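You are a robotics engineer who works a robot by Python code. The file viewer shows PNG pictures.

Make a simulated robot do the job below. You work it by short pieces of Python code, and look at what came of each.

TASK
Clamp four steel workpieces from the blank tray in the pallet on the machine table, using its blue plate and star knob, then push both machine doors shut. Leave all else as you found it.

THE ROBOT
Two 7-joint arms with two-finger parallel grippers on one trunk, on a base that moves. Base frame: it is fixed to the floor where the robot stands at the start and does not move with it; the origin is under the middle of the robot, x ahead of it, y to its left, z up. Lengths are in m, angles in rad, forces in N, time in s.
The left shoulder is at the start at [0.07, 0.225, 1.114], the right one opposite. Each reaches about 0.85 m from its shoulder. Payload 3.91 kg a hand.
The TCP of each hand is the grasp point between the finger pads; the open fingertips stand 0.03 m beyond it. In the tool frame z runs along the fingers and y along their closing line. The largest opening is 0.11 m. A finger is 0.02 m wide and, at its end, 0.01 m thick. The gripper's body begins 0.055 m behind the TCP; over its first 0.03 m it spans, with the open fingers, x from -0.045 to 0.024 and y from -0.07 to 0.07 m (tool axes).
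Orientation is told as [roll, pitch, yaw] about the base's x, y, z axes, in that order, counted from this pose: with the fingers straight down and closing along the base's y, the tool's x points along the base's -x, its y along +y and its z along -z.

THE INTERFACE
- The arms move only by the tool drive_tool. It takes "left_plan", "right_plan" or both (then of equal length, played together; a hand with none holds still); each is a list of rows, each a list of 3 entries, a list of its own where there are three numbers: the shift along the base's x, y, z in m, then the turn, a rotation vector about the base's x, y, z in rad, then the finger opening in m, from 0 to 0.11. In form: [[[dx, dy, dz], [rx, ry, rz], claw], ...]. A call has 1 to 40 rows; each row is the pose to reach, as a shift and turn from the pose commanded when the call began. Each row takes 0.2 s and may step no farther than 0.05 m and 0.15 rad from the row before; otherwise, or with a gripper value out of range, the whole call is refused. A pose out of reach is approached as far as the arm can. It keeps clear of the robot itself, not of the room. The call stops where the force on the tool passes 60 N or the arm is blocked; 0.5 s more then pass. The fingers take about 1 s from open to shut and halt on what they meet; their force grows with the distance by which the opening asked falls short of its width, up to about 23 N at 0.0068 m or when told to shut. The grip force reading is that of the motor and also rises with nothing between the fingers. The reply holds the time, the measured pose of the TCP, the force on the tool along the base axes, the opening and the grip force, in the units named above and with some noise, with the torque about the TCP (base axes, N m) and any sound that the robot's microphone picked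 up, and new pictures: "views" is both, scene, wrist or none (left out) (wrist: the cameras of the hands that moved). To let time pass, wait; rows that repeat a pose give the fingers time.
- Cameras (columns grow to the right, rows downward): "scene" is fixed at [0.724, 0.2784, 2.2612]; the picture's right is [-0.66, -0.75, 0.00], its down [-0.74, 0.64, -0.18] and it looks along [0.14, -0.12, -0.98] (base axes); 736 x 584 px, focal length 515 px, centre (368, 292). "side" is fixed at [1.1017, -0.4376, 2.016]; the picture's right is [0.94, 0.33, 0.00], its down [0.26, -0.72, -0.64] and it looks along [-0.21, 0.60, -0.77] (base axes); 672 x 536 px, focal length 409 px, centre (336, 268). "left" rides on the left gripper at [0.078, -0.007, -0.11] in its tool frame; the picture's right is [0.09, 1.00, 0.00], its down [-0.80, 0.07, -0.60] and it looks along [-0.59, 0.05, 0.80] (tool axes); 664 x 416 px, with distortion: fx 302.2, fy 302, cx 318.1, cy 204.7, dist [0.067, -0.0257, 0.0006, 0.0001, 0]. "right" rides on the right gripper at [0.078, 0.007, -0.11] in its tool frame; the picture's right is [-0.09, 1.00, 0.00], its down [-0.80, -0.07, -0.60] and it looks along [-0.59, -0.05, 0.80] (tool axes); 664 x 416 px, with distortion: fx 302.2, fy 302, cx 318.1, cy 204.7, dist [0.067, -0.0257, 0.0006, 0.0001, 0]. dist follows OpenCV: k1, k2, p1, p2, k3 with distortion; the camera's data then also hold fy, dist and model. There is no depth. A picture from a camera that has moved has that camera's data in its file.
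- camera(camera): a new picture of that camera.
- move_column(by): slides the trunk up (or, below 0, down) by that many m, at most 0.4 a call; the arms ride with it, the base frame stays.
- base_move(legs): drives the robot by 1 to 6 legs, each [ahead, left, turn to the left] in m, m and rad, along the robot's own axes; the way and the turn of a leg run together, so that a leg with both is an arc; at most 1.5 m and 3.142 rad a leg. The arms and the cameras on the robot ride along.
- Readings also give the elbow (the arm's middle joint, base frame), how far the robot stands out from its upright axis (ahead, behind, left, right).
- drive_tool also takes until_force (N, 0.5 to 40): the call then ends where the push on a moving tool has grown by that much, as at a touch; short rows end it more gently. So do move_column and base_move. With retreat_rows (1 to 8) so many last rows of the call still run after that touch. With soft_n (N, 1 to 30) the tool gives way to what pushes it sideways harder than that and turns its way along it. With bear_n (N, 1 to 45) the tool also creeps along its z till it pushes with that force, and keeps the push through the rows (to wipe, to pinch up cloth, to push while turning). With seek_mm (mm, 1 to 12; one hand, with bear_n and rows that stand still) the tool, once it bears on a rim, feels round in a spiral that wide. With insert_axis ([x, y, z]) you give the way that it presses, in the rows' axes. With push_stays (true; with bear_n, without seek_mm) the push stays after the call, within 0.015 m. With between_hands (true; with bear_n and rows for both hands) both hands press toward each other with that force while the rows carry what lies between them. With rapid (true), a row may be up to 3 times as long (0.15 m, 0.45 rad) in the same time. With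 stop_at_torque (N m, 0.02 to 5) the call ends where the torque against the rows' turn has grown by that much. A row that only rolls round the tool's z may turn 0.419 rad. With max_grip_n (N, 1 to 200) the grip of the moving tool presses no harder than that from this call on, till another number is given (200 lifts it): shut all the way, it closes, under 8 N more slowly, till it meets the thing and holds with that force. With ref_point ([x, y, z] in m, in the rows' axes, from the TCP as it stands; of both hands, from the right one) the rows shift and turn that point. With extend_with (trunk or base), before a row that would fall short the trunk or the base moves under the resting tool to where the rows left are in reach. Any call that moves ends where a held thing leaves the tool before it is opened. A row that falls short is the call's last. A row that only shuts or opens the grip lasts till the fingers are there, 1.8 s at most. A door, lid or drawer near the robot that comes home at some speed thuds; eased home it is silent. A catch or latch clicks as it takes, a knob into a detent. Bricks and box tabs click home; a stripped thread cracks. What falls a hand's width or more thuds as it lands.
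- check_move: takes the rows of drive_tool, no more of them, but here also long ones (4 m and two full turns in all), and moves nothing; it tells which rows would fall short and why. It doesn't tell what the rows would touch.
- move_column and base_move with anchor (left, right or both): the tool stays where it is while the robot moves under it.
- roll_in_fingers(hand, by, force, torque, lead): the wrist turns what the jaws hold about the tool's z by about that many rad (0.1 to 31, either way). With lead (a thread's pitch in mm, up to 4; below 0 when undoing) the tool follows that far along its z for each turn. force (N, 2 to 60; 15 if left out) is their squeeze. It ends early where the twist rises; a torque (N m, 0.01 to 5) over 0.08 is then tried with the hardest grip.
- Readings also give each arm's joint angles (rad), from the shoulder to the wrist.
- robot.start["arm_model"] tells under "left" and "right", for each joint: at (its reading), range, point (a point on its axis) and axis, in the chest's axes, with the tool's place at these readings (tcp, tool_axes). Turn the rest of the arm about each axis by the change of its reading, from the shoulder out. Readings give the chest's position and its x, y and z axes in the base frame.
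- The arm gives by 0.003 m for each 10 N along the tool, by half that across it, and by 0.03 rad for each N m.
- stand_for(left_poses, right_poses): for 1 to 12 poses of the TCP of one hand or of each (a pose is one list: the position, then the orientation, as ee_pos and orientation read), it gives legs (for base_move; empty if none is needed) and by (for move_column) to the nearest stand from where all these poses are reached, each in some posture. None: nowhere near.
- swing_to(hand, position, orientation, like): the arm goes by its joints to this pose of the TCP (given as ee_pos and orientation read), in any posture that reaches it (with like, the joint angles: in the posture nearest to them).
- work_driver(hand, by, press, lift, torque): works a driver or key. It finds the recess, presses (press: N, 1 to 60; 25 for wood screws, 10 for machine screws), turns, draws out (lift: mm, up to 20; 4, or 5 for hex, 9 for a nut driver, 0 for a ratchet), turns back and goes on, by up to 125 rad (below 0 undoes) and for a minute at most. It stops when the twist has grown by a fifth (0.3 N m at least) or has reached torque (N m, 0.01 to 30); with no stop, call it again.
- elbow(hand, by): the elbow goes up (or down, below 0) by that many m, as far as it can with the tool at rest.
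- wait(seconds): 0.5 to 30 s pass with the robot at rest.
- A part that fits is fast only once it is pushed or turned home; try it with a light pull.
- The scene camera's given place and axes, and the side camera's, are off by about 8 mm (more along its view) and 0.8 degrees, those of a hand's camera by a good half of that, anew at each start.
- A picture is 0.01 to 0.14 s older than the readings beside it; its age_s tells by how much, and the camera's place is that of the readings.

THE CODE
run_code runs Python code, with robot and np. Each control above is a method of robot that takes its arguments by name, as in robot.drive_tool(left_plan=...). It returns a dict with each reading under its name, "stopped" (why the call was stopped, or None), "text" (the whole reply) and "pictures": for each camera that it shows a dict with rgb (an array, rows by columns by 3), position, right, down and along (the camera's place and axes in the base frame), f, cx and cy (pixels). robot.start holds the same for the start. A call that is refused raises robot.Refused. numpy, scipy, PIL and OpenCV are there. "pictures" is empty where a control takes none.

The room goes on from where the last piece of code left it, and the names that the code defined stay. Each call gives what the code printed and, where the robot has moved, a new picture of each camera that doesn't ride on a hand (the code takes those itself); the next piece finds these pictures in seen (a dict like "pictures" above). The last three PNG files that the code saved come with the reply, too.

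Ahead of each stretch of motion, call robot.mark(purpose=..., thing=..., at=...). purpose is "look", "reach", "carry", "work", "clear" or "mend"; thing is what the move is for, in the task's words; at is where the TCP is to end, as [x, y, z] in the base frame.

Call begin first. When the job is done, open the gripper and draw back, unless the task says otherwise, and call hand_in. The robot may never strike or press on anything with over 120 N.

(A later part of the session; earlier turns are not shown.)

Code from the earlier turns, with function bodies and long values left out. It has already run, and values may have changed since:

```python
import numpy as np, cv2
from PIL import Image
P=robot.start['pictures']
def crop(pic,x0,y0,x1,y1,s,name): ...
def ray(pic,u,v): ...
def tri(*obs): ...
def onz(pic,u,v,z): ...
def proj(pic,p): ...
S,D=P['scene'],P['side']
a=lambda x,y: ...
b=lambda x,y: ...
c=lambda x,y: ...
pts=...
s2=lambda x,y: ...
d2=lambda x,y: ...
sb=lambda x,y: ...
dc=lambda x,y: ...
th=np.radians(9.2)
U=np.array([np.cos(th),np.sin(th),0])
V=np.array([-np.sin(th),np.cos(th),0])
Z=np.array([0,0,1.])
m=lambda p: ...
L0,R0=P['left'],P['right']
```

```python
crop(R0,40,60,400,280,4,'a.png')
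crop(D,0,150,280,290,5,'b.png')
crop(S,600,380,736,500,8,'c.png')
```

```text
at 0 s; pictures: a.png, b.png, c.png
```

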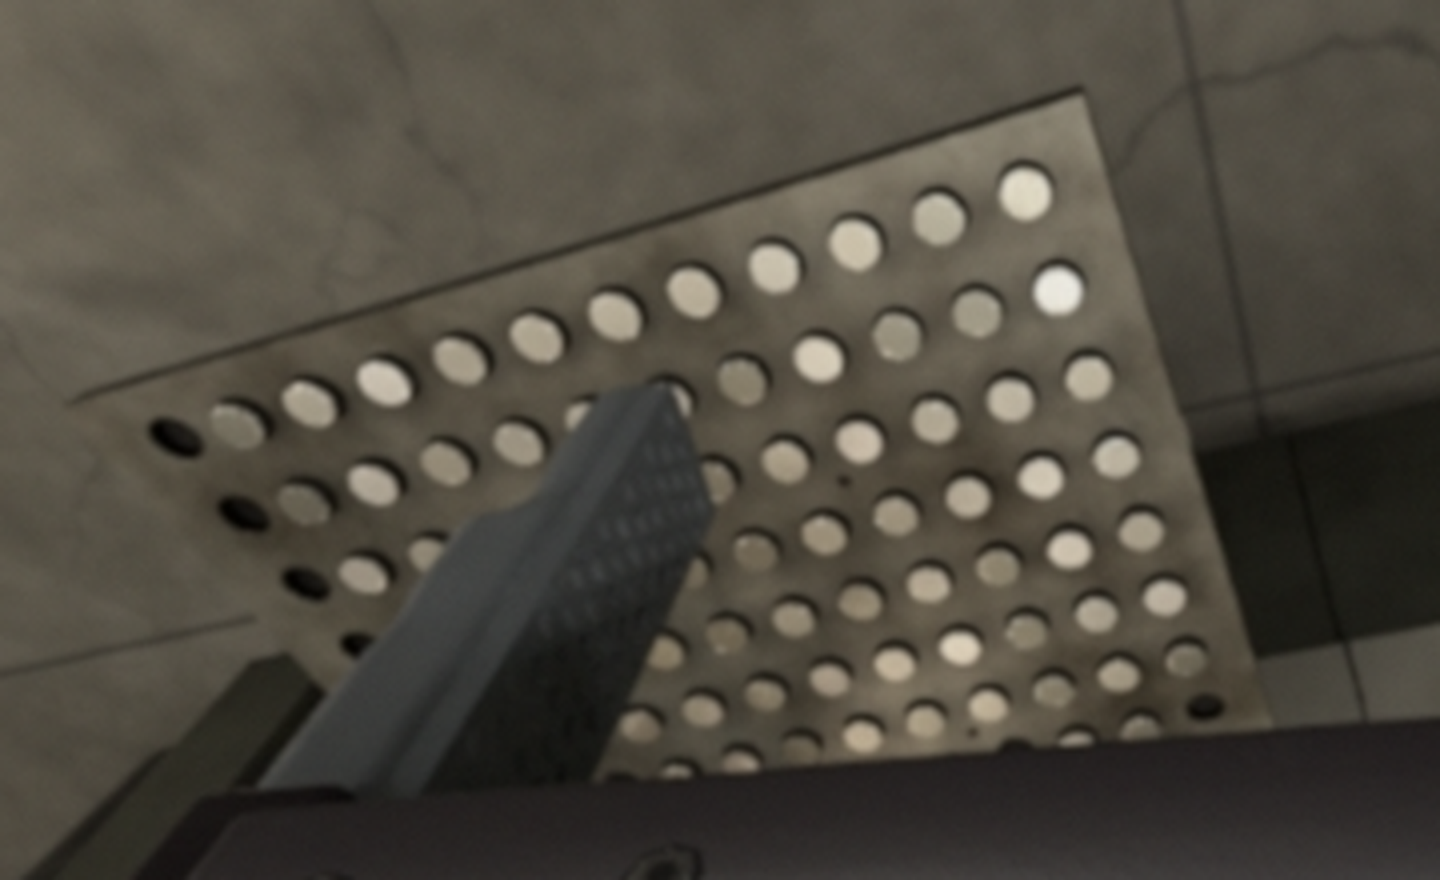

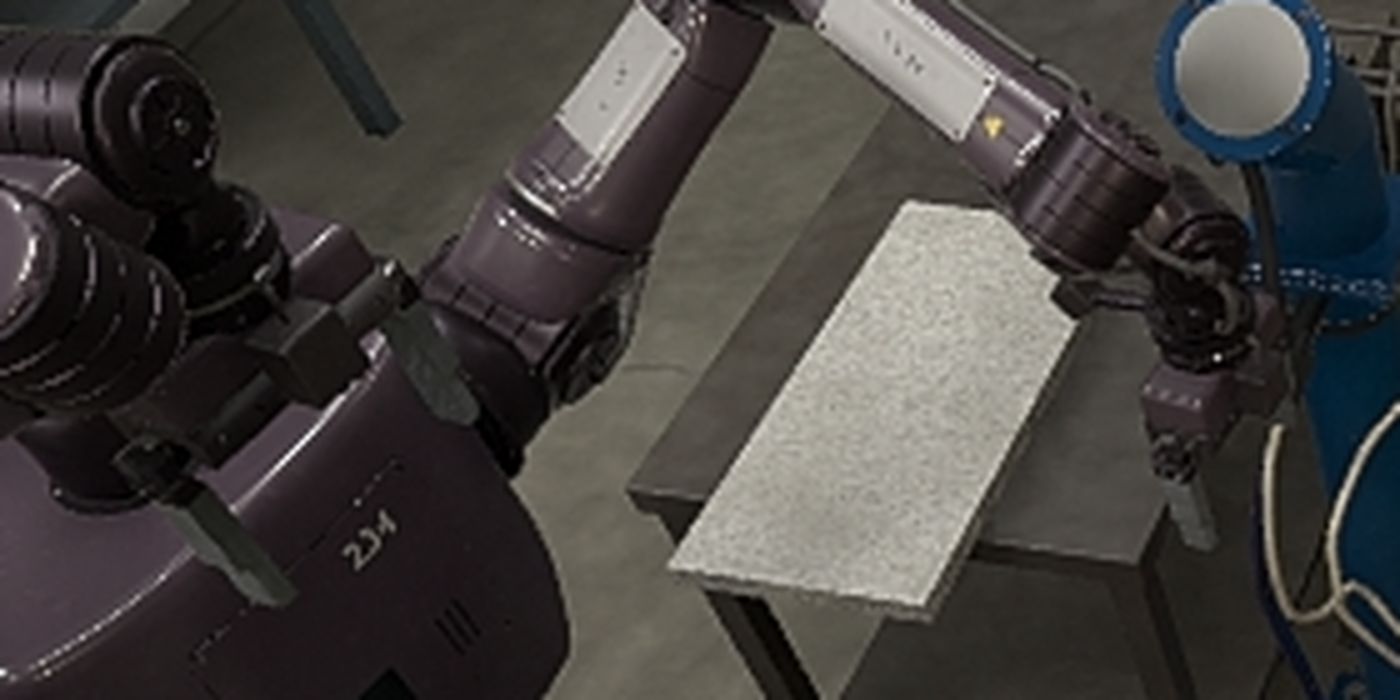

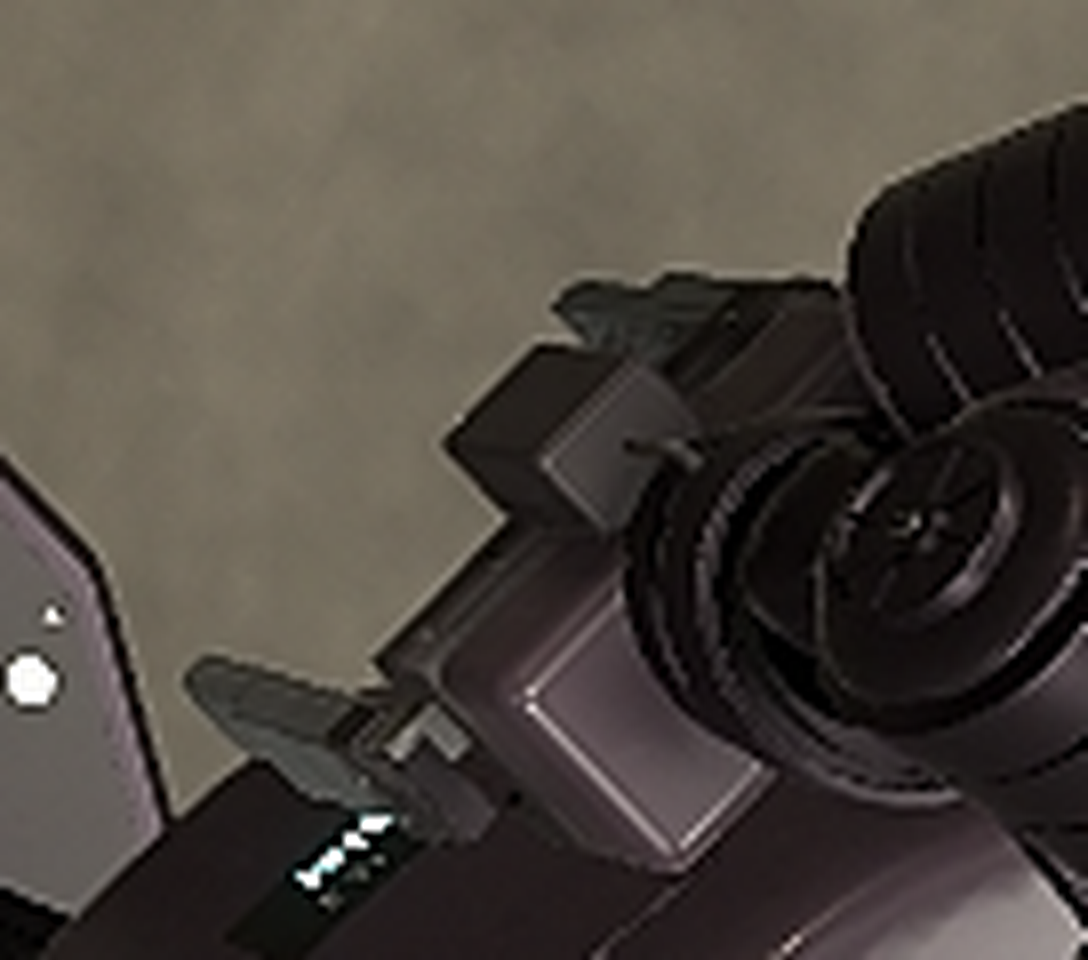

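```python
from scipy.spatial.transform import Rotation as Rot
from scipy.optimize import least_squares
from scipy import ndimage as ndi
def gray(p): return np.asarray(p['rgb']).astype(float).mean(2)
def blob(g,u,v,r):
    for _ in range(3):
        y,x=np.mgrid[int(v)-r-1:int(v)+r+2,int(u)-r-1:int(u)+r+2]
        if y.min()<0 or x.min()<0 or y.max()>=g.shape[0] or x.max()>=g.shape[1]: return None
        w=g[y,x];d=np.hypot(x-u,y-v)
        cen=np.median(w[d<2.5]);bg=np.median(w[(d>r-1)&(d<r+1)])
        if cen-bg<45: return None
        ww=np.clip((w-bg)/(cen-bg)*2-0.5,0,1)*(d<r)
        u,v=(ww*x).sum()/ww.sum(),(ww*y).sum()/ww.sum()
    return u,v
ra=lambda x,y:(40+x/4-.5,60+y/4-.5)
seeds={'scene':{(0,0):c(514,817)[1:],(8,1):c(152,492)[1:],(8,9):c(381,190)[1:],(0,10):c(791,415)[1:]},
'side':{(0,0):d2(352,760)[1:],(8,1):d2(630,830)[1:],(0,8):d2(234,1046)[1:],(8,7):d2(590,1057)[1:]},
'right':{(0,0):ra(1025,193),(0,10):ra(237,425),(6,0):ra(1186,660),(6,5):ra(862,738)}}
grid={}
for cam,sd in seeds.items():
    H,_=cv2.findHomography(np.array(list(sd.keys()),float),np.array(list(sd.values()),float))
    g=gray(P[cam]);out={}
    for i in range(9):
        for j in range(11):
            q=H@[i,j,1];q=q[:2]/q[2];r=blob(g,*q,9 if cam=='right' else 8)
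            if r and np.hypot(*(r-q))<2: out[(i,j)]=r
    H,_=cv2.findHomography(np.array(list(out.keys()),float),np.array(list(out.values()),float))
    e={k:np.hypot(*((H@[*k,1])[:2]/(H@[*k,1])[2]-v)) for k,v in out.items()}
    grid[cam]={k:v for k,v in out.items() if e[k]<.6};print(cam,len(out),len(grid[cam]),np.median(list(e.values())))
def corr(pic,x):
    # x: shift (3) and turn (3) in camera axes
    M=np.stack([pic['right'],pic['down'],pic['along']],1);M=Rot.from_matrix(M).as_matrix()
    q=dict(pic);q['position']=np.array(pic['position'])+M@x[:3];M2=M@Rot.from_rotvec(x[3:6]).as_matrix()
    q['right'],q['down'],q['along']=M2.T;return q
names={id(S):'scene',id(D):'side',id(L0):'left',id(R0):'right'}
free={k:v for k,v in pts.items() if k not in('handleL','blank','blank2')}
free.update({'postplate1':(sb(437,325),dc(745,872)),'postplate2':(sb(185,640),dc(795,688)),'bolt1':(sb(441,384),dc(728,845),(L0,396,31),(R0,475.5,46.5)),'bolt2':(sb(238,635),dc(769,700),(L0,481,24)),
 'tablecorner':(sb(818,817),dc(433,570)),'estop':(s2(1064,1074),dc(120,888)),'handleL top':(s2(408,745),dc(1103,305)),'handleL bot':(s2(485,750),dc(1064,573)),'handleL redtop':(s2(470,777),dc(1026,372)),'doorLbottom':(s2(530,712),dc(1062,712))})
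fk=list(free)
lp=np.array(robot.start['left_ee_pos']);rp=np.array(robot.start['right_ee_pos'])
known=[('side',lp+[0,-.06,-.03],(1201/5-.5,150+546/5-.5)),('side',rp+[0,-.06,-.03],(275/5-.5,150+598/5-.5)),('side',rp+[0,.06,-.03],(463/5-.5,150+418/5-.5)),
('scene',rp+[0,.06,-.03],(600+203/8-.5,380+680/8-.5)),('scene',rp+[0,-.06,-.03],(600+575/8-.5,380+305/8-.5))]
cams=['scene','side','left','right']
def res(x):
    C={n:corr(P[n],x[6*i:6*i+6]) for i,n in enumerate(cams)};r=[]
    for i,n in enumerate(cams):
        s=1 if i<2 else .55
        r+=list(x[6*i:6*i+6]/(s*np.array([.006,.006,.012,.009,.009,.009])))
    gx,gy,gz,ga,pi,pj=x[24:30]
    for n in grid:
        ij=np.array(list(grid[n].keys()),float)
        p=np.array([gx,gy,gz])+np.outer(ij[:,0]*pi,[np.cos(ga),np.sin(ga),0])+np.outer(ij[:,1]*pj,[np.sin(ga),-np.cos(ga),0])
        r+=list(((proj(C[n],p)-np.array(list(grid[n].values())))/.3).ravel())
    X=x[30:].reshape(-1,3)
    for k,p in zip(fk,X):
        for pic,u,v in free[k]: r+=list((proj(C[names[id(pic)]],p)[0]-[u,v])/(2 if 'handle' in k or 'door' in k else .6))
        if k.startswith('postplate'): r.append((p[2]-.012)/.005)
    for n,p,uv in known: r+=list((proj(C[n],p)[0]-uv)/1.2)
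    return np.array(r)
x0=np.r_[np.zeros(24),.45,-.09,.78,.2,.055,.05,np.concatenate([tri(*free[k])[0] for k in fk])]
sol=least_squares(res,x0,loss='soft_l1',x_scale=.01);x=sol.x
print(x[:24].reshape(4,6),x[24:30],np.sqrt(np.mean(sol.fun**2)),sol.fun[-10:])
CAL={n:x[6*i:6*i+6].copy() for i,n in enumerate(cams)};TR=x[24:30].copy()
W={k:p for k,p in zip(fk,x[30:].reshape(-1,3))}
for k,p in W.items(): print(k,p,m(p))
```

```text
scene 93 93 0.1456712098110209
side 71 71 0.1540121260444639
right 50 45 0.19772281378068876
[[ 0.0094  0.006  -0.0001 -0.0043  0.0006  0.0109]
 [ 0.0001 -0.0002 -0.0023 -0.0057 -0.0008  0.0029]
 [ 0.0014 -0.0011 -0.0042  0.0044  0.0044  0.0009]
 [ 0.0006 -0.0002 -0.0047  0.0001  0.0048  0.0107]] [ 0.4381 -0.09    0.7976  0.1984  0.057   0.0489] 0.42206634078011596 [ 0.2674  0.3086  0.8956  0.0146 -0.0999  0.1351  0.9135  0.2313  0.1833
  1.0412]
pal_c1 [1.3247 0.0307 1.0977] [ 1.3125 -0.1815  1.0977]
pal_c2 [1.4328 0.0473 1.0994] [ 1.4219 -0.1824  1.0994]
pal_c3 [ 1.4565 -0.1007  1.0983] [ 1.4217 -0.3323  1.0983]
pal_c4 [ 1.3481 -0.1179  1.0953] [ 1.3119 -0.3319  1.0953]
stud top [ 1.3912 -0.0354  1.1484] [ 1.3677 -0.2573  1.1484]
stud base [ 1.3911 -0.0354  1.0969] [ 1.3675 -0.2574  1.0969]
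pinL top [1.3827 0.0253 1.121 ] [ 1.3689 -0.1961  1.121 ]
pinR top [ 1.4003 -0.0942  1.1217] [ 1.3673 -0.3169  1.1217]
h1 [ 1.3629 -0.015   1.0984] [ 1.343  -0.2327  1.0984]
h2 [ 1.4106 -0.008   1.0988] [ 1.3912 -0.2335  1.0988]
h3 [ 1.4181 -0.0557  1.0984] [ 1.391  -0.2817  1.0984]
h4 [ 1.3698 -0.0631  1.0987] [ 1.3421 -0.2813  1.0987]
knob [1.4734 0.3947 1.1009] [1.5176 0.1541 1.1009]
boss [1.2962 0.4495 1.0935] [1.3514 0.2365 1.0935]
bp1 [1.2431 0.5141 1.0769] [1.3093 0.3087 1.0769]
bp2 [1.325  0.5262 1.0799] [1.3921 0.3076 1.0799]
bp3 [1.3469 0.3846 1.0787] [1.391  0.1643 1.0787]
bp4 [1.2655 0.3725 1.0739] [1.3087 0.1654 1.0739]
vise_wp [1.3958 0.1518 1.2139] [ 1.4022 -0.0733  1.2139]
vise1 [1.4916 0.0954 1.1994] [ 1.4877 -0.1443  1.1994]
vise2 [1.4708 0.236  1.1967] [ 1.4896 -0.0022  1.1967]
vise3 [1.3212 0.0681 1.1978] [ 1.3151 -0.144   1.1978]
tray1 [0.9116 0.0476 0.7857] [ 0.9075 -0.0988  0.7857]
tray2 [ 0.3972 -0.0553  0.7887] [ 0.3832 -0.118   0.7887]
tray hole [ 0.8856 -0.0006  0.7861] [ 0.8742 -0.1422  0.7861]
postplate1 [0.5586 0.5894 0.0114] [0.6456 0.4925 0.0114]
postplate2 [0.5098 0.9067 0.0118] [0.6482 0.8136 0.0118]
bolt1 [0.5211 0.6174 0.0158] [0.6131 0.5261 0.0158]
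bolt2 [0.4839 0.8701 0.0173] [0.6168 0.7815 0.0173]
tablecorner [0.2402 0.521  0.6128] [0.3204 0.4759 0.6128]
estop [-0.0834  0.1906  0.2576] [-0.0518  0.2015  0.2576]
handleL top [0.9545 0.5057 1.213 ] [1.0231 0.3466 1.213 ]
handleL bot [0.9537 0.5024 0.907 ] [1.0217 0.3435 0.907 ]
handleL redtop [0.9017 0.4938 1.1393] [0.969  0.3432 1.1393]
doorLbottom [0.9761 0.4421 0.7839] [1.0343 0.2804 0.7839]
at 0 s; pictures: none, as the robot has not moved
```

```python
AM=robot.start['arm_model']
def rod(a,t):
    a=a/np.linalg.norm(a);K=np.array([[0,-a[2],a[1]],[a[2],0,-a[0]],[-a[1],a[0],0]]);return np.eye(3)+np.sin(t)*K+(1-np.cos(t))*K@K
AMn={h:{k:np.array(v,float) for k,v in AM[h].items()} for h in AM}
def fkin(h,q):
    A=AMn[h];R=np.eye(3);t=np.zeros(3);ps=[];ax=[]
    for i in range(7):
        p=A['point'][i];ps.append(R@p+t);ax.append(R@A['axis'][i])
        Ri=rod(A['axis'][i],q[i]-A['at'][i]);t=R@(p-Ri@p)+t;R=R@Ri
    return R@A['tcp']+t,R@A['tool_axes'].T,np.array(ps),np.array(ax)
R0t=np.diag([-1.,1,-1])
def Rtool(rpy): return Rot.from_euler('xyz',rpy).as_matrix()@R0t
def rpy_of(R): return Rot.from_matrix(R@R0t).as_euler('xyz')
def ik(h,p,R,q0,it=60,center=0.05):
    A=AMn[h];lo,hi=A['range'].T;q=np.clip(np.array(q0,float),lo,hi)
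    for k in range(it):
        t,Rt,ps,ax=fkin(h,q)
        e=np.r_[p-t,.3*Rot.from_matrix(R@Rt.T).as_rotvec()]
        J=np.r_[np.cross(ax,t-ps).T,.3*ax.T]
        Ji=J.T@np.linalg.inv(J@J.T+1e-4*np.eye(6))
        g=np.exp(-(q-lo)/.2)-np.exp(-(hi-q)/.2)
        dq=Ji@e+(center*4*(np.eye(7)-Ji@J)@g if k<it-8 else 0)
        q=np.clip(q+dq*min(1,.4/np.abs(dq).max()),lo,hi)
    t,Rt,ps,ax=fkin(h,q)
    return q,np.linalg.norm(np.r_[p-t,.3*Rot.from_matrix(R@Rt.T).as_rotvec()]),ps
Rz=lambda a:rod(Z,a)
rng=np.random.default_rng(0)
def sols(h,base,p,R,n=8):
    # base: u,v,heading,chest z in machine frame; p,R in machine frame
    Rb=Rz(base[2]);o=np.array([base[0],base[1],base[3]]);lo,hi=AMn[h]['range'].T;out=[]
    for k in range(n):
        q,e,ps=ik(h,Rb.T@(np.array(p)-o),Rb.T@R,AMn[h]['at'] if k==0 else rng.uniform(lo,hi),it=40)
        if e<1e-3 and not any(np.abs(q-s[1]).max()<.3 for s in out): out.append((np.minimum(q-lo,hi-q).min(),q,ps@Rb.T+o))
    return sorted(out,key=lambda s:-s[0])
print(fkin('left',np.zeros(7)))
import time;t0=time.time()
T={'tray':(.78,-.19,.82),'pal':(1.391,-.282,1.13),'palhi':(1.391,-.282,1.24),'plate':(1.351,.2365,1.11),'knob':(1.518,.154,1.11),'knobhi':(1.48,.1,1.28)}
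for base in [(.72,.14,np.radians(-60),1.35)]:
    for k,p in T.items():
        for s in sols('left',base,p,Rtool([0,0,base[2]]))[:3]: print(k,round(s[0],2),s[1].round(2),'elbow',s[2][3].round(2),'j5',s[2][4].round(2))
print(time.time()-t0)
```

```text
(array([ 0.069 ,  0.2247, -0.8493]), array([[-1.    , -0.0002,  0.0032],
       [-0.0002,  1.    ,  0.0013],
       [-0.0032,  0.0013, -1.    ]]), array([[ 0.0664,  0.1537,  0.0006],
       [ 0.0664,  0.2237,  0.0007],
       [ 0.0666,  0.2238, -0.0893],
       [ 0.0873,  0.224 , -0.2992],
       [ 0.0682,  0.2243, -0.5843],
       [ 0.0685,  0.2245, -0.6593],
       [ 0.0686,  0.2245, -0.7143]]), array([[ 0.    , -1.    , -0.0012],
       [ 1.    , -0.    ,  0.0032],
       [-0.0032, -0.0011,  1.    ],
       [ 0.0001, -1.    , -0.0012],
       [ 1.0001,  0.0001,  0.0032],
       [ 0.0002, -1.    , -0.0012],
       [-0.0032, -0.0013,  1.    ]]))
tray 0.02 [ 1.34 -0.38 -2.37  1.26 -0.84 -0.   -2.98] elbow [ 0.97 -0.1   1.28] j5 [ 0.78 -0.19  1.09]
pal 0.3 [ 1.3   0.19  0.01  0.39  0.32 -1.71 -0.5 ] elbow [ 1.14 -0.03  1.29] j5 [ 1.33 -0.24  1.31]
pal 0.3 [ 1.29  0.24  0.11  0.4  -0.3  -1.71  0.03] elbow [ 1.15 -0.02  1.29] j5 [ 1.36 -0.22  1.31]
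palhi 0.15 [ 1.49  0.22  0.    0.37  0.07 -1.86 -0.28] elbow [ 1.15 -0.03  1.35] j5 [ 1.34 -0.23  1.41]
plate 0.5 [2.19 0.34 1.8  1.87 0.96 0.43 2.44] elbow [1.16 0.06 1.51] j5 [1.32 0.25 1.37]
plate 0.35 [ 0.48  2.22 -1.02  1.87 -0.99  0.42  1.53] elbow [1.13 0.38 1.5 ] j5 [1.33 0.22 1.37]
knob 0.44 [-0.71  2.12 -0.16  1.01 -0.91  0.82  1.47] elbow [1.23 0.22 1.46] j5 [1.47 0.12 1.35]
knob 0.29 [-0.69  2.27 -0.49  1.14 -0.39  0.94  1.88] elbow [1.22 0.2  1.48] j5 [1.46 0.14 1.34]
knob 0.29 [2.24 0.71 2.28 1.1  0.58 0.91 2.6 ] elbow [1.22 0.14 1.48] j5 [1.47 0.18 1.35]
knobhi 0.12 [-0.46  2.45 -0.3   1.09 -1.11  1.09  1.45] elbow [1.18 0.19 1.55] j5 [1.43 0.06 1.5 ]
0.42849016189575195
at 0 s; pictures: none, as the robot has not moved
```

```python
st=robot.start
def hyp(h,base,seq):
    Rb=Rz(base[2]);o=np.array([base[0],base[1],base[3]]);rows=[]
    p0=np.array(st[h+'_ee_pos']);ch=np.array(st['chest position'])
    for p,yaw in seq:
        rows.append([list(map(float,Rb.T@(np.array(p)-o)+ch-p0)),[0,0,float(yaw-base[2])],.05])
    return robot.check_move(**{h+'_plan':rows})
r_=np.radians
base=(.72,.14,r_(-70),1.38)
y=r_(-90)
seq=[((.82,-.19,1.0),y),((.82,-.19,.815),y),((.82,-.19,.95),y),((1.2,-.28,1.22),y),((1.391,-.282,1.22),y),((1.391,-.282,1.125),y),((1.391,-.282,1.28),y),((1.351,.2365,1.28),y),((1.351,.2365,1.11),y),((1.351,.2365,1.2),y),((1.518,.154,1.2),y),((1.518,.154,1.105),y),((1.518,.154,1.28),y),((1.37,-.257,1.28),y)]
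r=hyp('left',base,seq);print(r)
w=lambda p:p[0]*U+p[1]*V+p[2]*Z
print(robot.stand_for(left_poses=[list(map(float,w(p)))+[0,0,float(y+th)] for p in T.values()]))
```

```text
{'stopped': None, 'text': 'left hand would fall short: row 1, 2, 3, 4, 5, 6, 7, 8, 14 (row 1: joint 1, 2 at its end (1 is at the shoulder); short by 0.179 m and 0.122 rad; another posture of the arm reaches the last pose; with extend_with the robot looks for a place from which the rows are in reach)', 'left hand would fall short': 'row 1, 2, 3, 4, 5, 6, 7, 8, 14 (row 1: joint 1, 2 at its end (1 is at the shoulder); short by 0.179 m and 0.122 rad; another posture of the arm reaches the last pose; with extend_with the robot looks for a place from which the rows are in reach)', 'pictures': {}}
{'stopped': None, 'text': 'legs: [[0.675, 0.15, 0.0], [0.0, 0.0, -1.047]]\nby: 0.2', 'legs': [[0.675, 0.15, 0.0], [0.0, 0.0, -1.047]], 'by': 0.2, 'pictures': {}}
at 0 s; pictures: scene, side
```

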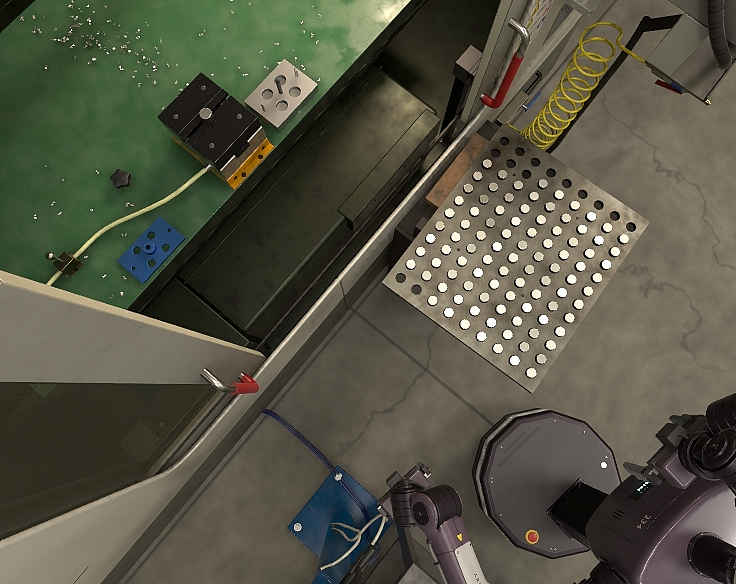

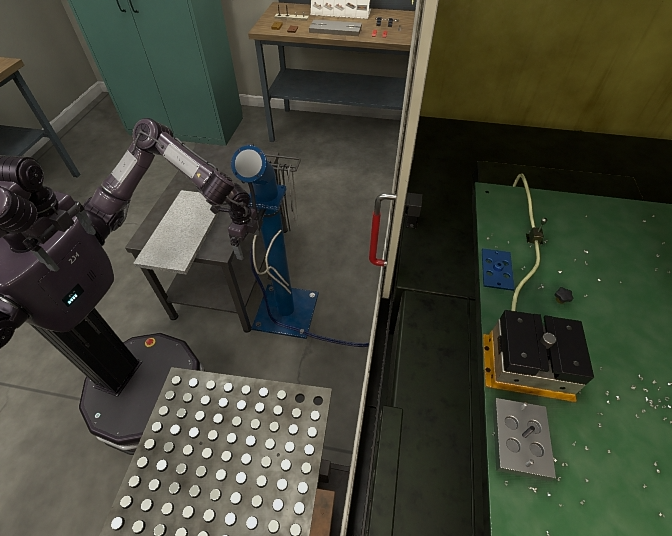

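```python
def trace(h,base,q,way,R,step=.06):
    Rb=Rz(base[2]);o=np.array([base[0],base[1],base[3]]);lo,hi=AMn[h]['range'].T;out=[];mm=9;ms=9;dd=9
    for a_,b_ in zip(way[:-1],way[1:]):
        a_,b_=np.array(a_),np.array(b_);n=int(np.ceil(np.linalg.norm(b_-a_)/step))
        for k in range(1,n+1):
            q,e,ps=ik(h,Rb.T@(a_+(b_-a_)*k/n-o),Rb.T@R,q,it=11)
            if e>2e-3: return None
            mm=min(mm,np.minimum(q-lo,hi-q)[:6].min())
            t,Rt,_,ax=fkin(h,q);ms=min(ms,np.linalg.svd(np.r_[np.cross(ax,t-ps).T,.3*ax.T])[1][-1])
            pw=ps@Rb.T+o
            for s in np.linspace(0,1,6):
                for pp in (pw[1]*(1-s)+pw[3]*s,pw[3]*(1-s)+pw[4]*s): dd=min(dd,np.hypot(max(abs(pp[0]-1.04)-.02,0),max(.28-pp[1],0)))
        out.append((q.copy(),pw[3]))
    return mm,ms,dd,out
way=[(.82,-.19,.95),(.82,-.19,.815),(.82,-.19,.93),(1.2,-.28,1.2),(1.391,-.282,1.2),(1.391,-.282,1.125),(1.368,-.257,1.27),(1.351,.2365,1.27),(1.351,.2365,1.11),(1.351,.2365,1.2),(1.518,.154,1.2),(1.518,.154,1.105),(1.48,.1,1.27),(1.37,-.257,1.27),(1.37,-.257,1.17)]
t0=time.time();RES=[]
for h,hds,yw in (('left',(-55,-70,-85),-60),('right',(35,50,65),0)):
  for hd in hds:
    for z in (1.33,1.42):
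        base=(.72,.15,r_(hd),z);R=Rtool([0,0,r_(yw)])
        best=None
        for s in sols(h,base,way[0],R,n=7):
            t=trace(h,base,s[1],way,R)
            if t and (best is None or t[0]>best[0]): best=t
        RES.append((h,base,best))
        print(h,hd,z,None if best is None else (np.round(best[:3],3),[best[3][i][0].round(1) for i in (0,4,7,10)]))
print(time.time()-t0)
```

```text
left -55 1.33 None
left -55 1.42 None
left -70 1.33 None
left -70 1.42 None
left -85 1.33 None
left -85 1.42 None
right 35 1.33 None
right 35 1.42 None
right 50 1.33 None
right 50 1.42 None
right 65 1.33 None
right 65 1.42 None
1.3542132377624512
at 0 s; pictures: none, as the robot has not moved
```

```python
for h,hd,yw in (('left',-75,-60),('right',50,0)):
    base=(.72,.15,r_(hd),1.38);R=Rtool([0,0,r_(yw)]);print(h)
    for p in way:
        ss=sols(h,base,p,R,n=25)
        print(p)
        for s in ss[:4]: print('   ',round(s[0],2),s[1].round(2),'elbow',s[2][3].round(2))
```

```text
left
(0.82, -0.19, 0.95)
    0.24 [ 1.68  0.05 -2.28  1.79 -0.86 -0.03 -2.77] elbow [ 1.03 -0.15  1.4 ]
    0.21 [-0.08 -0.03 -0.54  1.84 -0.29 -1.8   1.08] elbow [0.93 0.14 1.08]
    0.2 [ 0.03  0.1  -0.79  1.83  0.43 -1.81  0.64] elbow [0.98 0.12 1.08]
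    0.16 [ 0.15  0.15 -0.96  1.79  0.86 -1.85  0.37] elbow [1.   0.1  1.09]
(0.82, -0.19, 0.815)
    0.49 [ 0.08  0.09 -0.64  1.41 -0.67 -1.37  1.56] elbow [0.98 0.11 1.08]
    0.45 [ 0.23  0.14 -0.77  1.33 -1.01 -1.26  1.99] elbow [1.   0.07 1.09]
    0.38 [-0.06 -0.02 -0.66  1.45  0.31 -1.41  0.61] elbow [0.94 0.14 1.08]
    0.29 [ 0.62  0.24 -1.31  1.29 -1.17 -0.84  2.57] elbow [ 1.05 -0.01  1.14]
(0.82, -0.19, 0.93)
    0.27 [-0.07  0.01 -0.59  1.8  -0.17 -1.74  1.01] elbow [0.94 0.15 1.08]
    0.24 [-0.09 -0.11 -0.4   1.75 -0.75 -1.77  1.4 ] elbow [0.91 0.14 1.08]
    0.2 [ 0.15  0.12 -0.97  1.72  0.99 -1.8   0.25] elbow [0.99 0.1  1.09]
    0.19 [ 1.61  0.06 -2.28  1.74 -0.87 -0.07 -2.81] elbow [ 1.03 -0.15  1.38]
(1.2, -0.28, 1.2)
    0.17 [ 2.19 -0.23  2.27  1.47  1.09  0.65 -2.5 ] elbow [ 0.97 -0.11  1.54]
    0.12 [ 2.2   0.76 -2.34  1.41 -1.35  0.48  2.36] elbow [1.19 0.01 1.5 ]
    0.1 [-0.83  2.47  0.57  1.45 -1.17  0.61  2.45] elbow [1.18 0.01 1.53]
(1.391, -0.282, 1.2)
    0.15 [ 1.44  0.45 -0.22  0.2   1.29 -1.86 -1.44] elbow [ 1.15 -0.09  1.37]
    0.06 [ 1.5   0.65  0.2   0.1  -1.3  -1.74  0.9 ] elbow [ 1.19 -0.04  1.38]
    0.0 [ 1.02  0.49  0.16  0.9   0.25 -2.   -0.48] elbow [ 1.15 -0.05  1.26]
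(1.391, -0.282, 1.125)
    0.24 [ 1.25  0.62  0.24  0.27 -1.23 -1.63  0.83] elbow [ 1.19 -0.04  1.33]
    0.21 [ 1.14  0.45 -0.02  0.49  1.09 -1.8  -1.22] elbow [ 1.14 -0.07  1.29]
    0.14 [ 0.91  0.44  0.34  0.88 -0.07 -1.86 -0.22] elbow [ 1.14 -0.04  1.23]
    0.14 [ 0.96  0.46  0.11  0.79  0.6  -1.86 -0.76] elbow [ 1.14 -0.04  1.24]
(1.368, -0.257, 1.27)
    0.18 [ 2.19  0.36  2.38  0.85  1.14  1.1  -2.51] elbow [ 1.13 -0.05  1.53]
(1.351, 0.2365, 1.27)
    0.35 [2.62 0.4  1.32 1.85 0.94 0.79 2.32] elbow [1.12 0.05 1.62]
    0.11 [2.86 0.33 1.44 1.89 0.51 0.89 2.12] elbow [1.08 0.1  1.65]
(1.351, 0.2365, 1.11)
    0.48 [2.22 0.7  1.6  1.84 0.99 0.34 2.34] elbow [1.2  0.03 1.51]
    0.43 [2.53 0.69 1.6  1.88 0.66 0.46 2.19] elbow [1.18 0.08 1.56]
    0.16 [ 0.7   2.41 -1.54  1.86 -0.82  0.41  1.47] elbow [1.13 0.33 1.54]
    0.11 [-0.56  2.45 -1.54  1.89  0.61  0.47  2.17] elbow [1.18 0.09 1.57]
(1.351, 0.2365, 1.2)
    0.37 [2.6  0.5  1.44 1.9  0.78 0.65 2.23] elbow [1.14 0.06 1.6 ]
    0.04 [ 0.8   2.53 -1.32  1.85 -1.15  0.51  1.35] elbow [1.09 0.35 1.55]
(1.518, 0.154, 1.2)
    0.46 [-0.03  2.11 -0.9   1.06 -0.98  0.9   1.36] elbow [1.21 0.2  1.52]
    0.37 [-0.11  2.2  -1.01  1.15 -0.65  0.99  1.61] elbow [1.21 0.18 1.54]
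    0.28 [-0.27  2.29 -1.18  1.22 -0.05  1.04  2.04] elbow [1.2  0.15 1.56]
    0.26 [-0.43  2.31 -1.3   1.19  0.43  1.02  2.39] elbow [1.2  0.13 1.55]
(1.518, 0.154, 1.105)
    0.55 [ 0.01  1.91 -0.9   1.03 -0.92  0.73  1.38] elbow [1.23 0.21 1.47]
    0.41 [-0.67  2.16 -1.18  1.14  0.5   0.85  2.45] elbow [1.23 0.11 1.5 ]
    0.37 [2.34 0.98 1.93 1.09 0.74 0.79 2.63] elbow [1.23 0.1  1.48]
    0.35 [2.62 1.   2.01 1.17 0.22 0.88 2.24] elbow [1.23 0.13 1.5 ]
(1.48, 0.1, 1.27)
    0.27 [2.69 0.59 1.81 1.33 0.64 1.05 2.61] elbow [1.16 0.09 1.59]
    0.26 [-0.02  2.3  -0.79  1.23 -1.06  0.94  1.45] elbow [1.18 0.19 1.57]
    0.02 [-0.35  2.55 -1.24  1.37  0.34  1.09  2.41] elbow [1.15 0.11 1.6 ]
(1.37, -0.257, 1.27)
(1.37, -0.257, 1.17)
    0.3 [ 1.97  0.31  2.27  0.88  1.15  0.81 -2.53] elbow [ 1.12 -0.08  1.48]
    0.06 [ 1.93  0.73 -2.39  0.72 -1.4   0.6   1.75] elbow [ 1.19 -0.02  1.45]
    0.06 [-0.99  2.5   0.2   0.98 -0.91  0.9   2.17] elbow [ 1.18 -0.02  1.5 ]
right
(0.82, -0.19, 0.95)
    0.42 [ 1.62  1.95  2.15  2.06  1.01 -0.3   1.66] elbow [ 1.06 -0.22  1.36]
    0.2 [-0.71  1.23 -1.95  2.03  1.26 -0.43  1.77] elbow [ 1.1  -0.18  1.3 ]
    0.03 [ 0.15 -0.36  2.53  2.07  0.91 -1.83 -2.49] elbow [0.88 0.14 1.1 ]
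(0.82, -0.19, 0.815)
    0.53 [-0.41  1.01 -2.    1.64  0.94 -0.55  2.13] elbow [ 1.07 -0.16  1.22]
    0.5 [-0.65  1.04 -1.68  1.65  0.86 -0.47  2.03] elbow [ 1.06 -0.18  1.25]
    0.42 [ 2.54  2.11  1.39  1.65  0.88 -0.49  2.05] elbow [ 1.06 -0.18  1.24]
    0.39 [ 2.    2.18  2.12  1.68  0.68 -0.33  1.81] elbow [ 1.01 -0.22  1.29]
(0.82, -0.19, 0.93)
    0.46 [ 1.71  1.97  2.11  2.01  0.97 -0.32  1.69] elbow [ 1.06 -0.22  1.35]
    0.41 [ 1.98  1.93  1.79  2.    1.06 -0.37  1.74] elbow [ 1.08 -0.21  1.33]
    0.28 [-0.75  1.22 -1.83  1.98  1.18 -0.44  1.8 ] elbow [ 1.09 -0.19  1.29]
    0.27 [ 2.45  1.93  1.24  1.98  1.2  -0.45  1.81] elbow [ 1.09 -0.18  1.29]
(1.2, -0.28, 1.2)
    0.28 [2.69 0.68 1.17 1.81 0.89 0.64 2.68] elbow [ 1.15 -0.01  1.58]
    0.12 [-0.49  2.45 -1.98  1.8   0.93  0.62  2.7 ] elbow [ 1.16 -0.    1.58]
(1.391, -0.282, 1.2)
    0.43 [ 0.25  2.13 -1.25  1.06 -0.95  0.92  1.8 ] elbow [ 1.12 -0.14  1.52]
    0.31 [-0.11  2.26 -1.5   1.21  0.09  1.04  2.57] elbow [ 1.14 -0.09  1.55]
    0.18 [ 2.52  1.04  1.37  0.91  1.28  0.75 -2.82] elbow [ 1.19 -0.06  1.49]
    0.16 [-0.59  2.11 -1.76  0.93  1.25  0.77 -2.85] elbow [ 1.19 -0.06  1.49]
(1.391, -0.282, 1.125)
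    0.49 [ 0.13  2.08 -1.39  1.15 -0.47  0.89  2.16] elbow [ 1.14 -0.13  1.51]
    0.45 [-0.1   2.11 -1.45  1.19  0.    0.92  2.51] elbow [ 1.15 -0.1   1.52]
    0.28 [ 0.66  1.93 -1.36  0.93 -1.18  0.62  1.6 ] elbow [ 1.12 -0.17  1.45]
    0.13 [2.84 1.03 1.64 1.16 0.4  0.9  2.8 ] elbow [ 1.17 -0.08  1.51]
(1.368, -0.257, 1.27)
    0.24 [ 0.32  2.28 -1.13  1.15 -1.22  0.88  1.67] elbow [ 1.09 -0.14  1.55]
    0.14 [ 2.62  0.83  1.3   1.12  1.3   0.83 -2.86] elbow [ 1.17 -0.03  1.55]
    0.12 [-0.55  2.3  -1.86  1.1   1.35  0.8  -2.84] elbow [ 1.18 -0.03  1.54]
    0.02 [2.95 0.68 1.54 1.34 0.45 1.09 2.83] elbow [ 1.12 -0.04  1.6 ]
(1.351, 0.2365, 1.27)
    0.26 [ 2.39 -0.15  2.15  1.63  1.09  0.79 -2.13] elbow [1.05 0.23 1.59]
    0.14 [-0.44  2.35  0.31  1.58 -1.29  0.69  2.86] elbow [1.17 0.01 1.57]
(1.351, 0.2365, 1.11)
    0.29 [ 2.08 -0.11  2.25  1.66  0.92  0.45 -2.22] elbow [1.09 0.27 1.52]
    0.08 [-0.86  2.13  0.53  1.62 -1.15  0.33  2.93] elbow [1.22 0.   1.48]
    0.02 [ 1.84  1.18 -1.95  1.54 -1.44  0.11  2.8 ] elbow [ 1.23 -0.02  1.41]
(1.351, 0.2365, 1.2)
    0.2 [ 2.4  -0.06  2.36  1.72  0.73  0.72 -2.33] elbow [1.07 0.22 1.59]
    0.1 [-0.6   2.22  0.41  1.63 -1.25  0.51  2.91] elbow [ 1.19 -0.    1.53]
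(1.518, 0.154, 1.2)
    0.26 [ 2.08  0.52  2.31  0.82  1.06  0.99 -2.13] elbow [1.21 0.13 1.49]
    0.14 [-0.94  2.42  0.07  0.86 -0.98  1.01  2.54] elbow [1.21 0.08 1.5 ]
(1.518, 0.154, 1.105)
    0.12 [ 0.73  0.53  0.45  1.01  0.17 -1.89  0.04] elbow [1.18 0.09 1.2 ]
    0.09 [ 1.7   0.83 -2.23  0.47 -1.38  0.53  2.11] elbow [1.24 0.08 1.4 ]
    0.08 [ 0.87  0.61  0.09  0.77  1.04 -1.92 -0.68] elbow [1.2  0.1  1.24]
    0.04 [-1.11  2.36  0.14  0.89 -0.76  0.88  2.7 ] elbow [1.23 0.07 1.46]
(1.48, 0.1, 1.27)
    0.41 [ 2.34  0.41  2.11  1.12  1.05  1.   -2.3 ] elbow [1.17 0.12 1.56]
    0.13 [-0.54  2.44 -0.21  1.15 -0.99  1.02  2.51] elbow [1.17 0.03 1.56]
(1.37, -0.257, 1.27)
    0.19 [ 0.17  2.38 -1.25  1.26 -0.82  1.03  1.95] elbow [ 1.09 -0.11  1.58]
    0.14 [ 2.63  0.83  1.31  1.11  1.3   0.84 -2.86] elbow [ 1.17 -0.03  1.55]
    0.13 [-0.51  2.31 -1.83  1.11  1.28  0.85 -2.87] elbow [ 1.17 -0.03  1.55]
    0.01 [2.95 0.68 1.55 1.33 0.44 1.09 2.82] elbow [ 1.12 -0.05  1.6 ]
(1.37, -0.257, 1.17)
    0.4 [ 0.46  2.16 -1.29  1.25 -1.    0.72  1.83] elbow [ 1.09 -0.16  1.52]
    0.28 [ 0.01  2.29 -1.42  1.38 -0.19  0.91  2.39] elbow [ 1.12 -0.1   1.56]
    0.26 [-0.14  2.3  -1.48  1.38  0.12  0.91  2.6 ] elbow [ 1.14 -0.08  1.56]
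    0.11 [2.85 0.84 1.61 1.36 0.42 0.89 2.8 ] elbow [ 1.15 -0.06  1.56]
at 0 s; pictures: none, as the robot has not moved
```

```python
def seqA(y,bl=(.876,-.24)):
    return [((1.05,-.25,1.15),y),((*bl,.93),y),((*bl,.812),y),((*bl,.92),y),((1.22,-.28,1.19),y),((1.391,-.282,1.2),y),((1.391,-.282,1.125),y),((1.391,-.282,1.2),y),((1.22,-.28,1.19),y),((*bl,.92),y),((*bl,.812),y),((*bl,.92),y),((1.22,-.28,1.19),y),((1.343,-.233,1.13),y)]
def seqB(y):
    return [((1.391,-.282,1.2),y),((1.391,-.282,1.125),y),((1.37,-.257,1.27),y),((1.351,.2365,1.27),y),((1.351,.2365,1.105),y),((1.351,.2365,1.2),y),((1.37,-.257,1.27),y),((1.37,-.257,1.14),y),((1.37,-.257,1.27),y),((1.48,.1,1.27),y),((1.518,.154,1.2),y),((1.518,.154,1.105),y),((1.48,.1,1.27),y),((1.37,-.257,1.27),y),((1.37,-.257,1.16),y)]
t0=time.time()
for hd in (-80,-95,-110,-125,-140):
  for z in (1.27,1.35,1.42):
    base=(.73,.17,r_(hd),z)
    print(hd,z,'A:',hyp('left',base,seqA(r_(-90)))['text'][:130])
    print('        B:',hyp('left',base,seqB(r_(-90)))['text'][:130])
print(time.time()-t0)
```

```text
-80 1.27 A: left hand would fall short: row 2, 3, 4, 5, 6, 7, 8, 9, 10, 11, 12, 13 (row 2: joint 1, 2 at its end (1 is at the shoulder); short
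        B: left hand would fall short: row 1, 2, 3, 4, 5, 6, 7, 8, 9, 10, 14, 15 (row 1: joint 2, 5 at its end (1 is at the shoulder); short 
-80 1.35 A: left hand would fall short: row 2, 3, 4, 5, 8, 10, 11, 12, 13 (row 2: joint 1, 2 at its end (1 is at the shoulder); short by 0.142
        B: left hand would fall short: row 3, 4, 5, 6, 7, 9, 14 (row 3: joint 2, 5 at its end (1 is at the shoulder); short by 0.011 m and 0.
-80 1.42 A: left hand would fall short: row 2, 3, 4, 5, 7, 10, 11, 12, 13 (row 2: joint 1, 2 at its end (1 is at the shoulder); short by 0.191
        B: left hand would fall short: row 2, 4 (row 2: joint 1, 2 at its end (1 is at the shoulder); short by 0.01 m and 0.0 rad; another po
-95 1.27 A: left hand would fall short: row 3, 4, 11, 12 (row 3: joint 1, 2 at its end (1 is at the shoulder); short by 0.09 m and 0.0 rad; an
        B: left hand would fall short: row 4, 5, 6, 7 (row 4: joint 2, 5 at its end (1 is at the shoulder); short by 0.298 m and 0.0 rad; ano
-95 1.35 A: left hand would fall short: row 2, 3, 4, 10, 11, 12 (row 2: joint 1, 2 at its end (1 is at the shoulder); short by 0.041 m and 0.0
        B: left hand would fall short: row 4, 5, 6, 7 (row 4: joint 2, 5 at its end (1 is at the shoulder); short by 0.206 m and 0.0 rad; ano
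-95 1.42 A: left hand would fall short: row 2, 3, 4, 5, 10, 11, 12, 13 (row 2: joint 1, 2 at its end (1 is at the shoulder); short by 0.097 m 
        B: left hand would fall short: row 4, 5, 6, 7 (row 4: joint 2, 5 at its end (1 is at the shoulder); short by 0.162 m and 0.0 rad; ano
-110 1.27 A: left hand would fall short: row 3, 11 (row 3: joint 1, 7 at its end (1 is at the shoulder); short by 0.016 m and 0.0 rad; another 
        B: left hand would fall short: row 4, 5, 6, 7 (row 4: joint 2, 5 at its end (1 is at the shoulder); short by 0.357 m and 0.0 rad; ano
-110 1.35 A: every row is in reach
        B: left hand would fall short: row 4, 5, 6, 7 (row 4: joint 2, 5 at its end (1 is at the shoulder); short by 0.31 m and 0.0 rad; anot
-110 1.42 A: every row is in reach
        B: left hand would fall short: row 4, 5, 6, 7 (row 4: joint 2, 5 at its end (1 is at the shoulder); short by 0.282 m and 0.0 rad; ano
-125 1.27 A: every row is in reach
        B: left hand would fall short: row 4, 5, 6, 7, 10, 11, 12, 13 (row 4: joint 2, 5 at its end (1 is at the shoulder); short by 0.366 m 
-125 1.35 A: every row is in reach
        B: left hand would fall short: row 4, 5, 6, 7, 11, 12, 13 (row 4: joint 2, 5 at its end (1 is at the shoulder); short by 0.377 m and 
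-125 1.42 A: every row is in reach
        B: left hand would fall short: row 4, 5, 6, 7, 11, 12, 13 (row 4: joint 2, 5 at its end (1 is at the shoulder); short by 0.369 m and 
-140 1.27 A: left hand would fall short: row 1, 2, 5, 6, 7, 8, 9, 10, 13, 14 (row 1: joint 2, 5 at its end (1 is at the shoulder); short by 0.1
        B: left hand would fall short: row 1, 2, 3, 4, 5, 6, 7, 8, 9, 10, 11, 12, 13, 14, 15 (row 1: joint 2, 5 at its end (1 is at the shoul
-140 1.35 A: left hand would fall short: row 1, 2 (row 1: joint 2, 5 at its end (1 is at the shoulder); short by 0.104 m and 0.175 rad; another
        B: left hand would fall short: row 1, 4, 5, 6, 7, 10, 11, 12, 13, 14 (row 1: joint 2, 5 at its end (1 is at the shoulder); short by 0
-140 1.42 A: left hand would fall short: row 1, 2 (row 1: joint 2, 5 at its end (1 is at the shoulder); short by 0.084 m and 0.14 rad; another 
        B: left hand would fall short: row 4, 5, 6, 7, 10, 11, 12, 13, 14 (row 4: joint 2, 5 at its end (1 is at the shoulder); short by 0.40
27.554495811462402
at 0 s; pictures: scene, side
```

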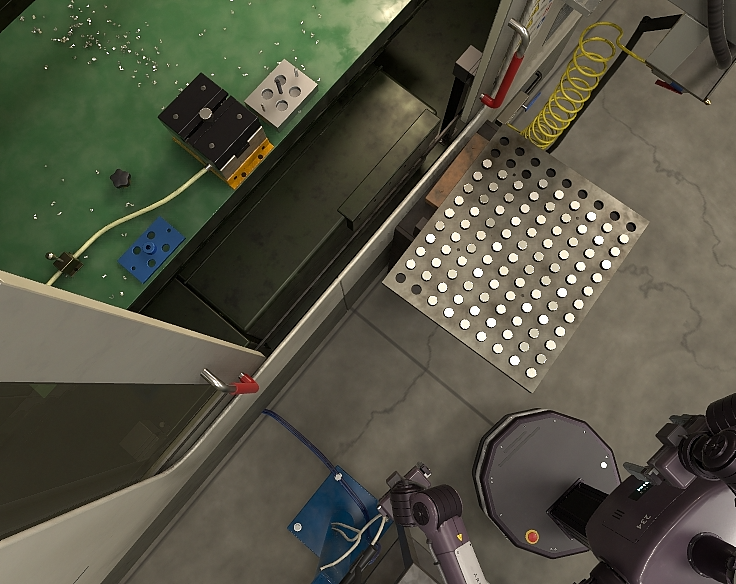

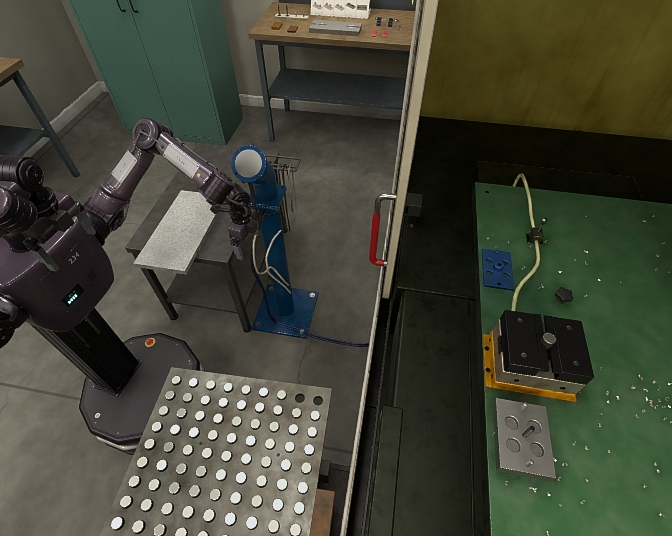

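```python
def hypR(base,seq):
    return hyp('left',(base[0],-base[1],-base[2],base[3]),[((p[0],-p[1],p[2]),-y) for p,y in seq])
t0=time.time()
for hd in (45,60,75):
  for z in (1.35,1.42):
    base=(.73,.16,r_(hd),z)
    print(hd,z,'A:',hypR(base,[((1.35,-.1,1.22),0)]+seqA(r_(0))[:11])['text'][:150])
    print('        B:',hypR(base,seqB(r_(0)))['text'][:150])
print(time.time()-t0)
```

```text
45 1.35 A: left hand would fall short: row 2, 3, 4, 5, 6, 11, 12 (row 2: joint 2, 5 at its end (1 is at the shoulder); short by 0.169 m and 0.0 rad; another post
        B: every row is in reach
45 1.42 A: left hand would fall short: row 2, 3, 4, 5, 6 (row 2: joint 2, 5 at its end (1 is at the shoulder); short by 0.145 m and 0.0 rad; another posture of t
        B: left hand would fall short: row 12 (row 12: joint 1, 7 at its end (1 is at the shoulder); short by 0.011 m and 0.0 rad; another posture of the arm rea
60 1.35 A: left hand would fall short: row 2, 3, 4, 5, 6, 7, 10, 11, 12 (row 2: joint 2, 5 at its end (1 is at the shoulder); short by 0.288 m and 0.0 rad; anoth
        B: every row is in reach
60 1.42 A: left hand would fall short: row 2, 3, 4, 5, 6, 7, 11, 12 (row 2: joint 2, 5 at its end (1 is at the shoulder); short by 0.264 m and 0.0 rad; another p
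        B: every row is in reach
75 1.35 A: left hand would fall short: row 1, 2, 3, 4, 5, 6, 7, 8, 9, 10, 11, 12 (row 1: joint 2, 5 at its end (1 is at the shoulder); short by 0.244 m and 0.489
        B: left hand would fall short: row 1, 2, 3, 4, 7, 8 (row 1: joint 2, 5 at its end (1 is at the shoulder); short by 0.422 m and 0.646 rad; another posture
75 1.42 A: left hand would fall short: row 1, 2, 3, 4, 5, 6, 7, 8, 9, 10, 11, 12 (row 1: joint 2, 5 at its end (1 is at the shoulder); short by 0.199 m and 0.384
        B: left hand would fall short: row 1, 2, 3, 4, 7 (row 1: joint 2, 5 at its end (1 is at the shoulder); short by 0.389 m and 0.593 rad; another posture of
12.631301164627075
at 0 s; pictures: scene, side
```

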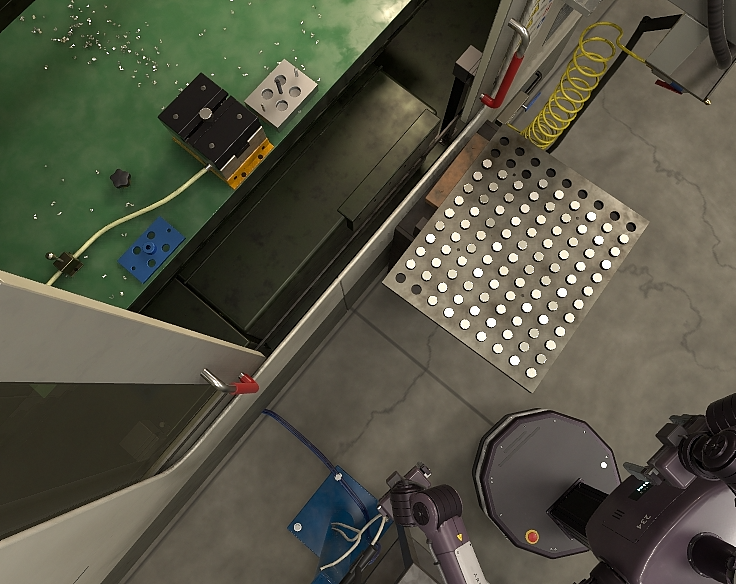

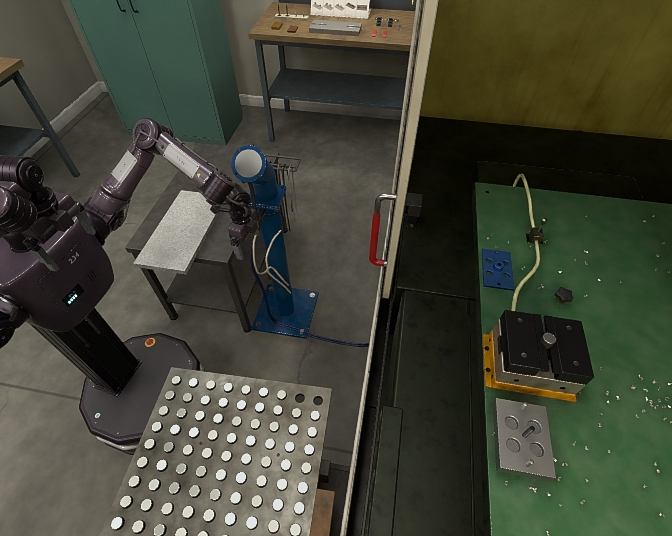

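```python
Sc,Dc,Lc,Rc=[corr(P[n],CAL[n]) for n in cams]
def onu(pic,u,v,uu):
    o,d=ray(pic,u,v);return m(o+d*(uu-o@U)/(d@U))
print('plinth floor',m(onz(Lc,245,165,0)),m(onz(Lc,500,154,0)),m(onz(Sc,*sb(65,58)[1:],0)))
for uu in (.99,1.01,1.03):
    print(uu,'panel low edge L',onu(Lc,225,241,uu),onu(Lc,600,227,uu),'R',onu(Rc,*ra(1345,642),uu),'S',onu(Sc,*s2(692,596)[1:],uu),'sill top S',onu(Sc,*s2(682,559)[1:],uu),'D',onu(Dc,*d2(735,700)[1:],uu))
for z in (1.0,1.2,1.4): print('pendant',m(onz(Sc,710,103,z)),m(onz(Sc,646,63,z)))
for xy in ((1160,958),(1095,1020)): print('column',onz(Sc,*s2(*xy)[1:],.24))
for xy in ((1085,817),(985,853),(945,950),(1003,1080),(1100,1117),(1240,900)): p=onz(Sc,*s2(*xy)[1:],.2);print('base',p,np.hypot(*p[:2]))
print('stand',m(onz(Lc,153,62,0)),m(onz(Lc,186,160,0)))
crop(L0,0,40,300,416,3,'a.png')
im=np.asarray(Image.open('a.png')).astype(float);Image.fromarray((255*(im/255)**.55).astype(np.uint8)).save('a.png')
crop(S,300,120,520,360,4,'b.png')
im=np.asarray(Image.open('b.png')).astype(float);Image.fromarray((255*(im/255)**.6).astype(np.uint8)).save('b.png')
```

```text
plinth floor [ 1.0513 -0.052   0.    ] [1.0796 0.9766 0.    ] [1.0331 0.528  0.    ]
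0.99 panel low edge L [0.99   0.0113 0.5283] [0.99   0.9188 0.5485] R [ 0.99   -0.0255  0.541 ] S [ 0.99   -0.017   0.5748] sill top S [ 0.99   -0.0166  0.8777] D [0.99   0.4635 0.0363]
1.01 panel low edge L [1.01   0.0007 0.5061] [1.01   0.9429 0.527 ] R [ 1.01   -0.0245  0.5177] S [ 1.01   -0.0314  0.4354] sill top S [ 1.01   -0.031   0.7633] D [ 1.01   -0.3055  1.4567]
1.03 panel low edge L [ 1.03   -0.0099  0.4838] [1.03   0.9669 0.5055] R [ 1.03   -0.0235  0.4943] S [ 1.03   -0.0458  0.296 ] sill top S [ 1.03   -0.0454  0.649 ] D [ 1.03   -1.0746  2.8771]
pendant [ 0.5119 -0.9906  1.    ] [ 0.7096 -0.9816  1.    ]
pendant [ 0.5494 -0.8084  1.2   ] [ 0.7157 -0.8008  1.2   ]
pendant [ 0.5869 -0.6262  1.4   ] [ 0.7218 -0.62    1.4   ]
column [-0.065  -0.0873  0.24  ]
column [-0.0617  0.0813  0.24  ]
base [ 0.2002 -0.1737  0.2   ] 0.26505781842062315
base [0.2807 0.0197 0.2   ] 0.28138382705779996
base [0.2021 0.2019 0.2   ] 0.2856976844890945
base [-0.0377  0.2812  0.2   ] 0.2836931513002376
base [-0.2033  0.1913  0.2   ] 0.27918889733135716
base [-0.1082 -0.2861  0.2   ] 0.30584962236206725
stand [ 0.651  -0.2692  0.    ] [ 1.0126 -0.2836  0.    ]
at 0 s; pictures: a.png, b.png
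```

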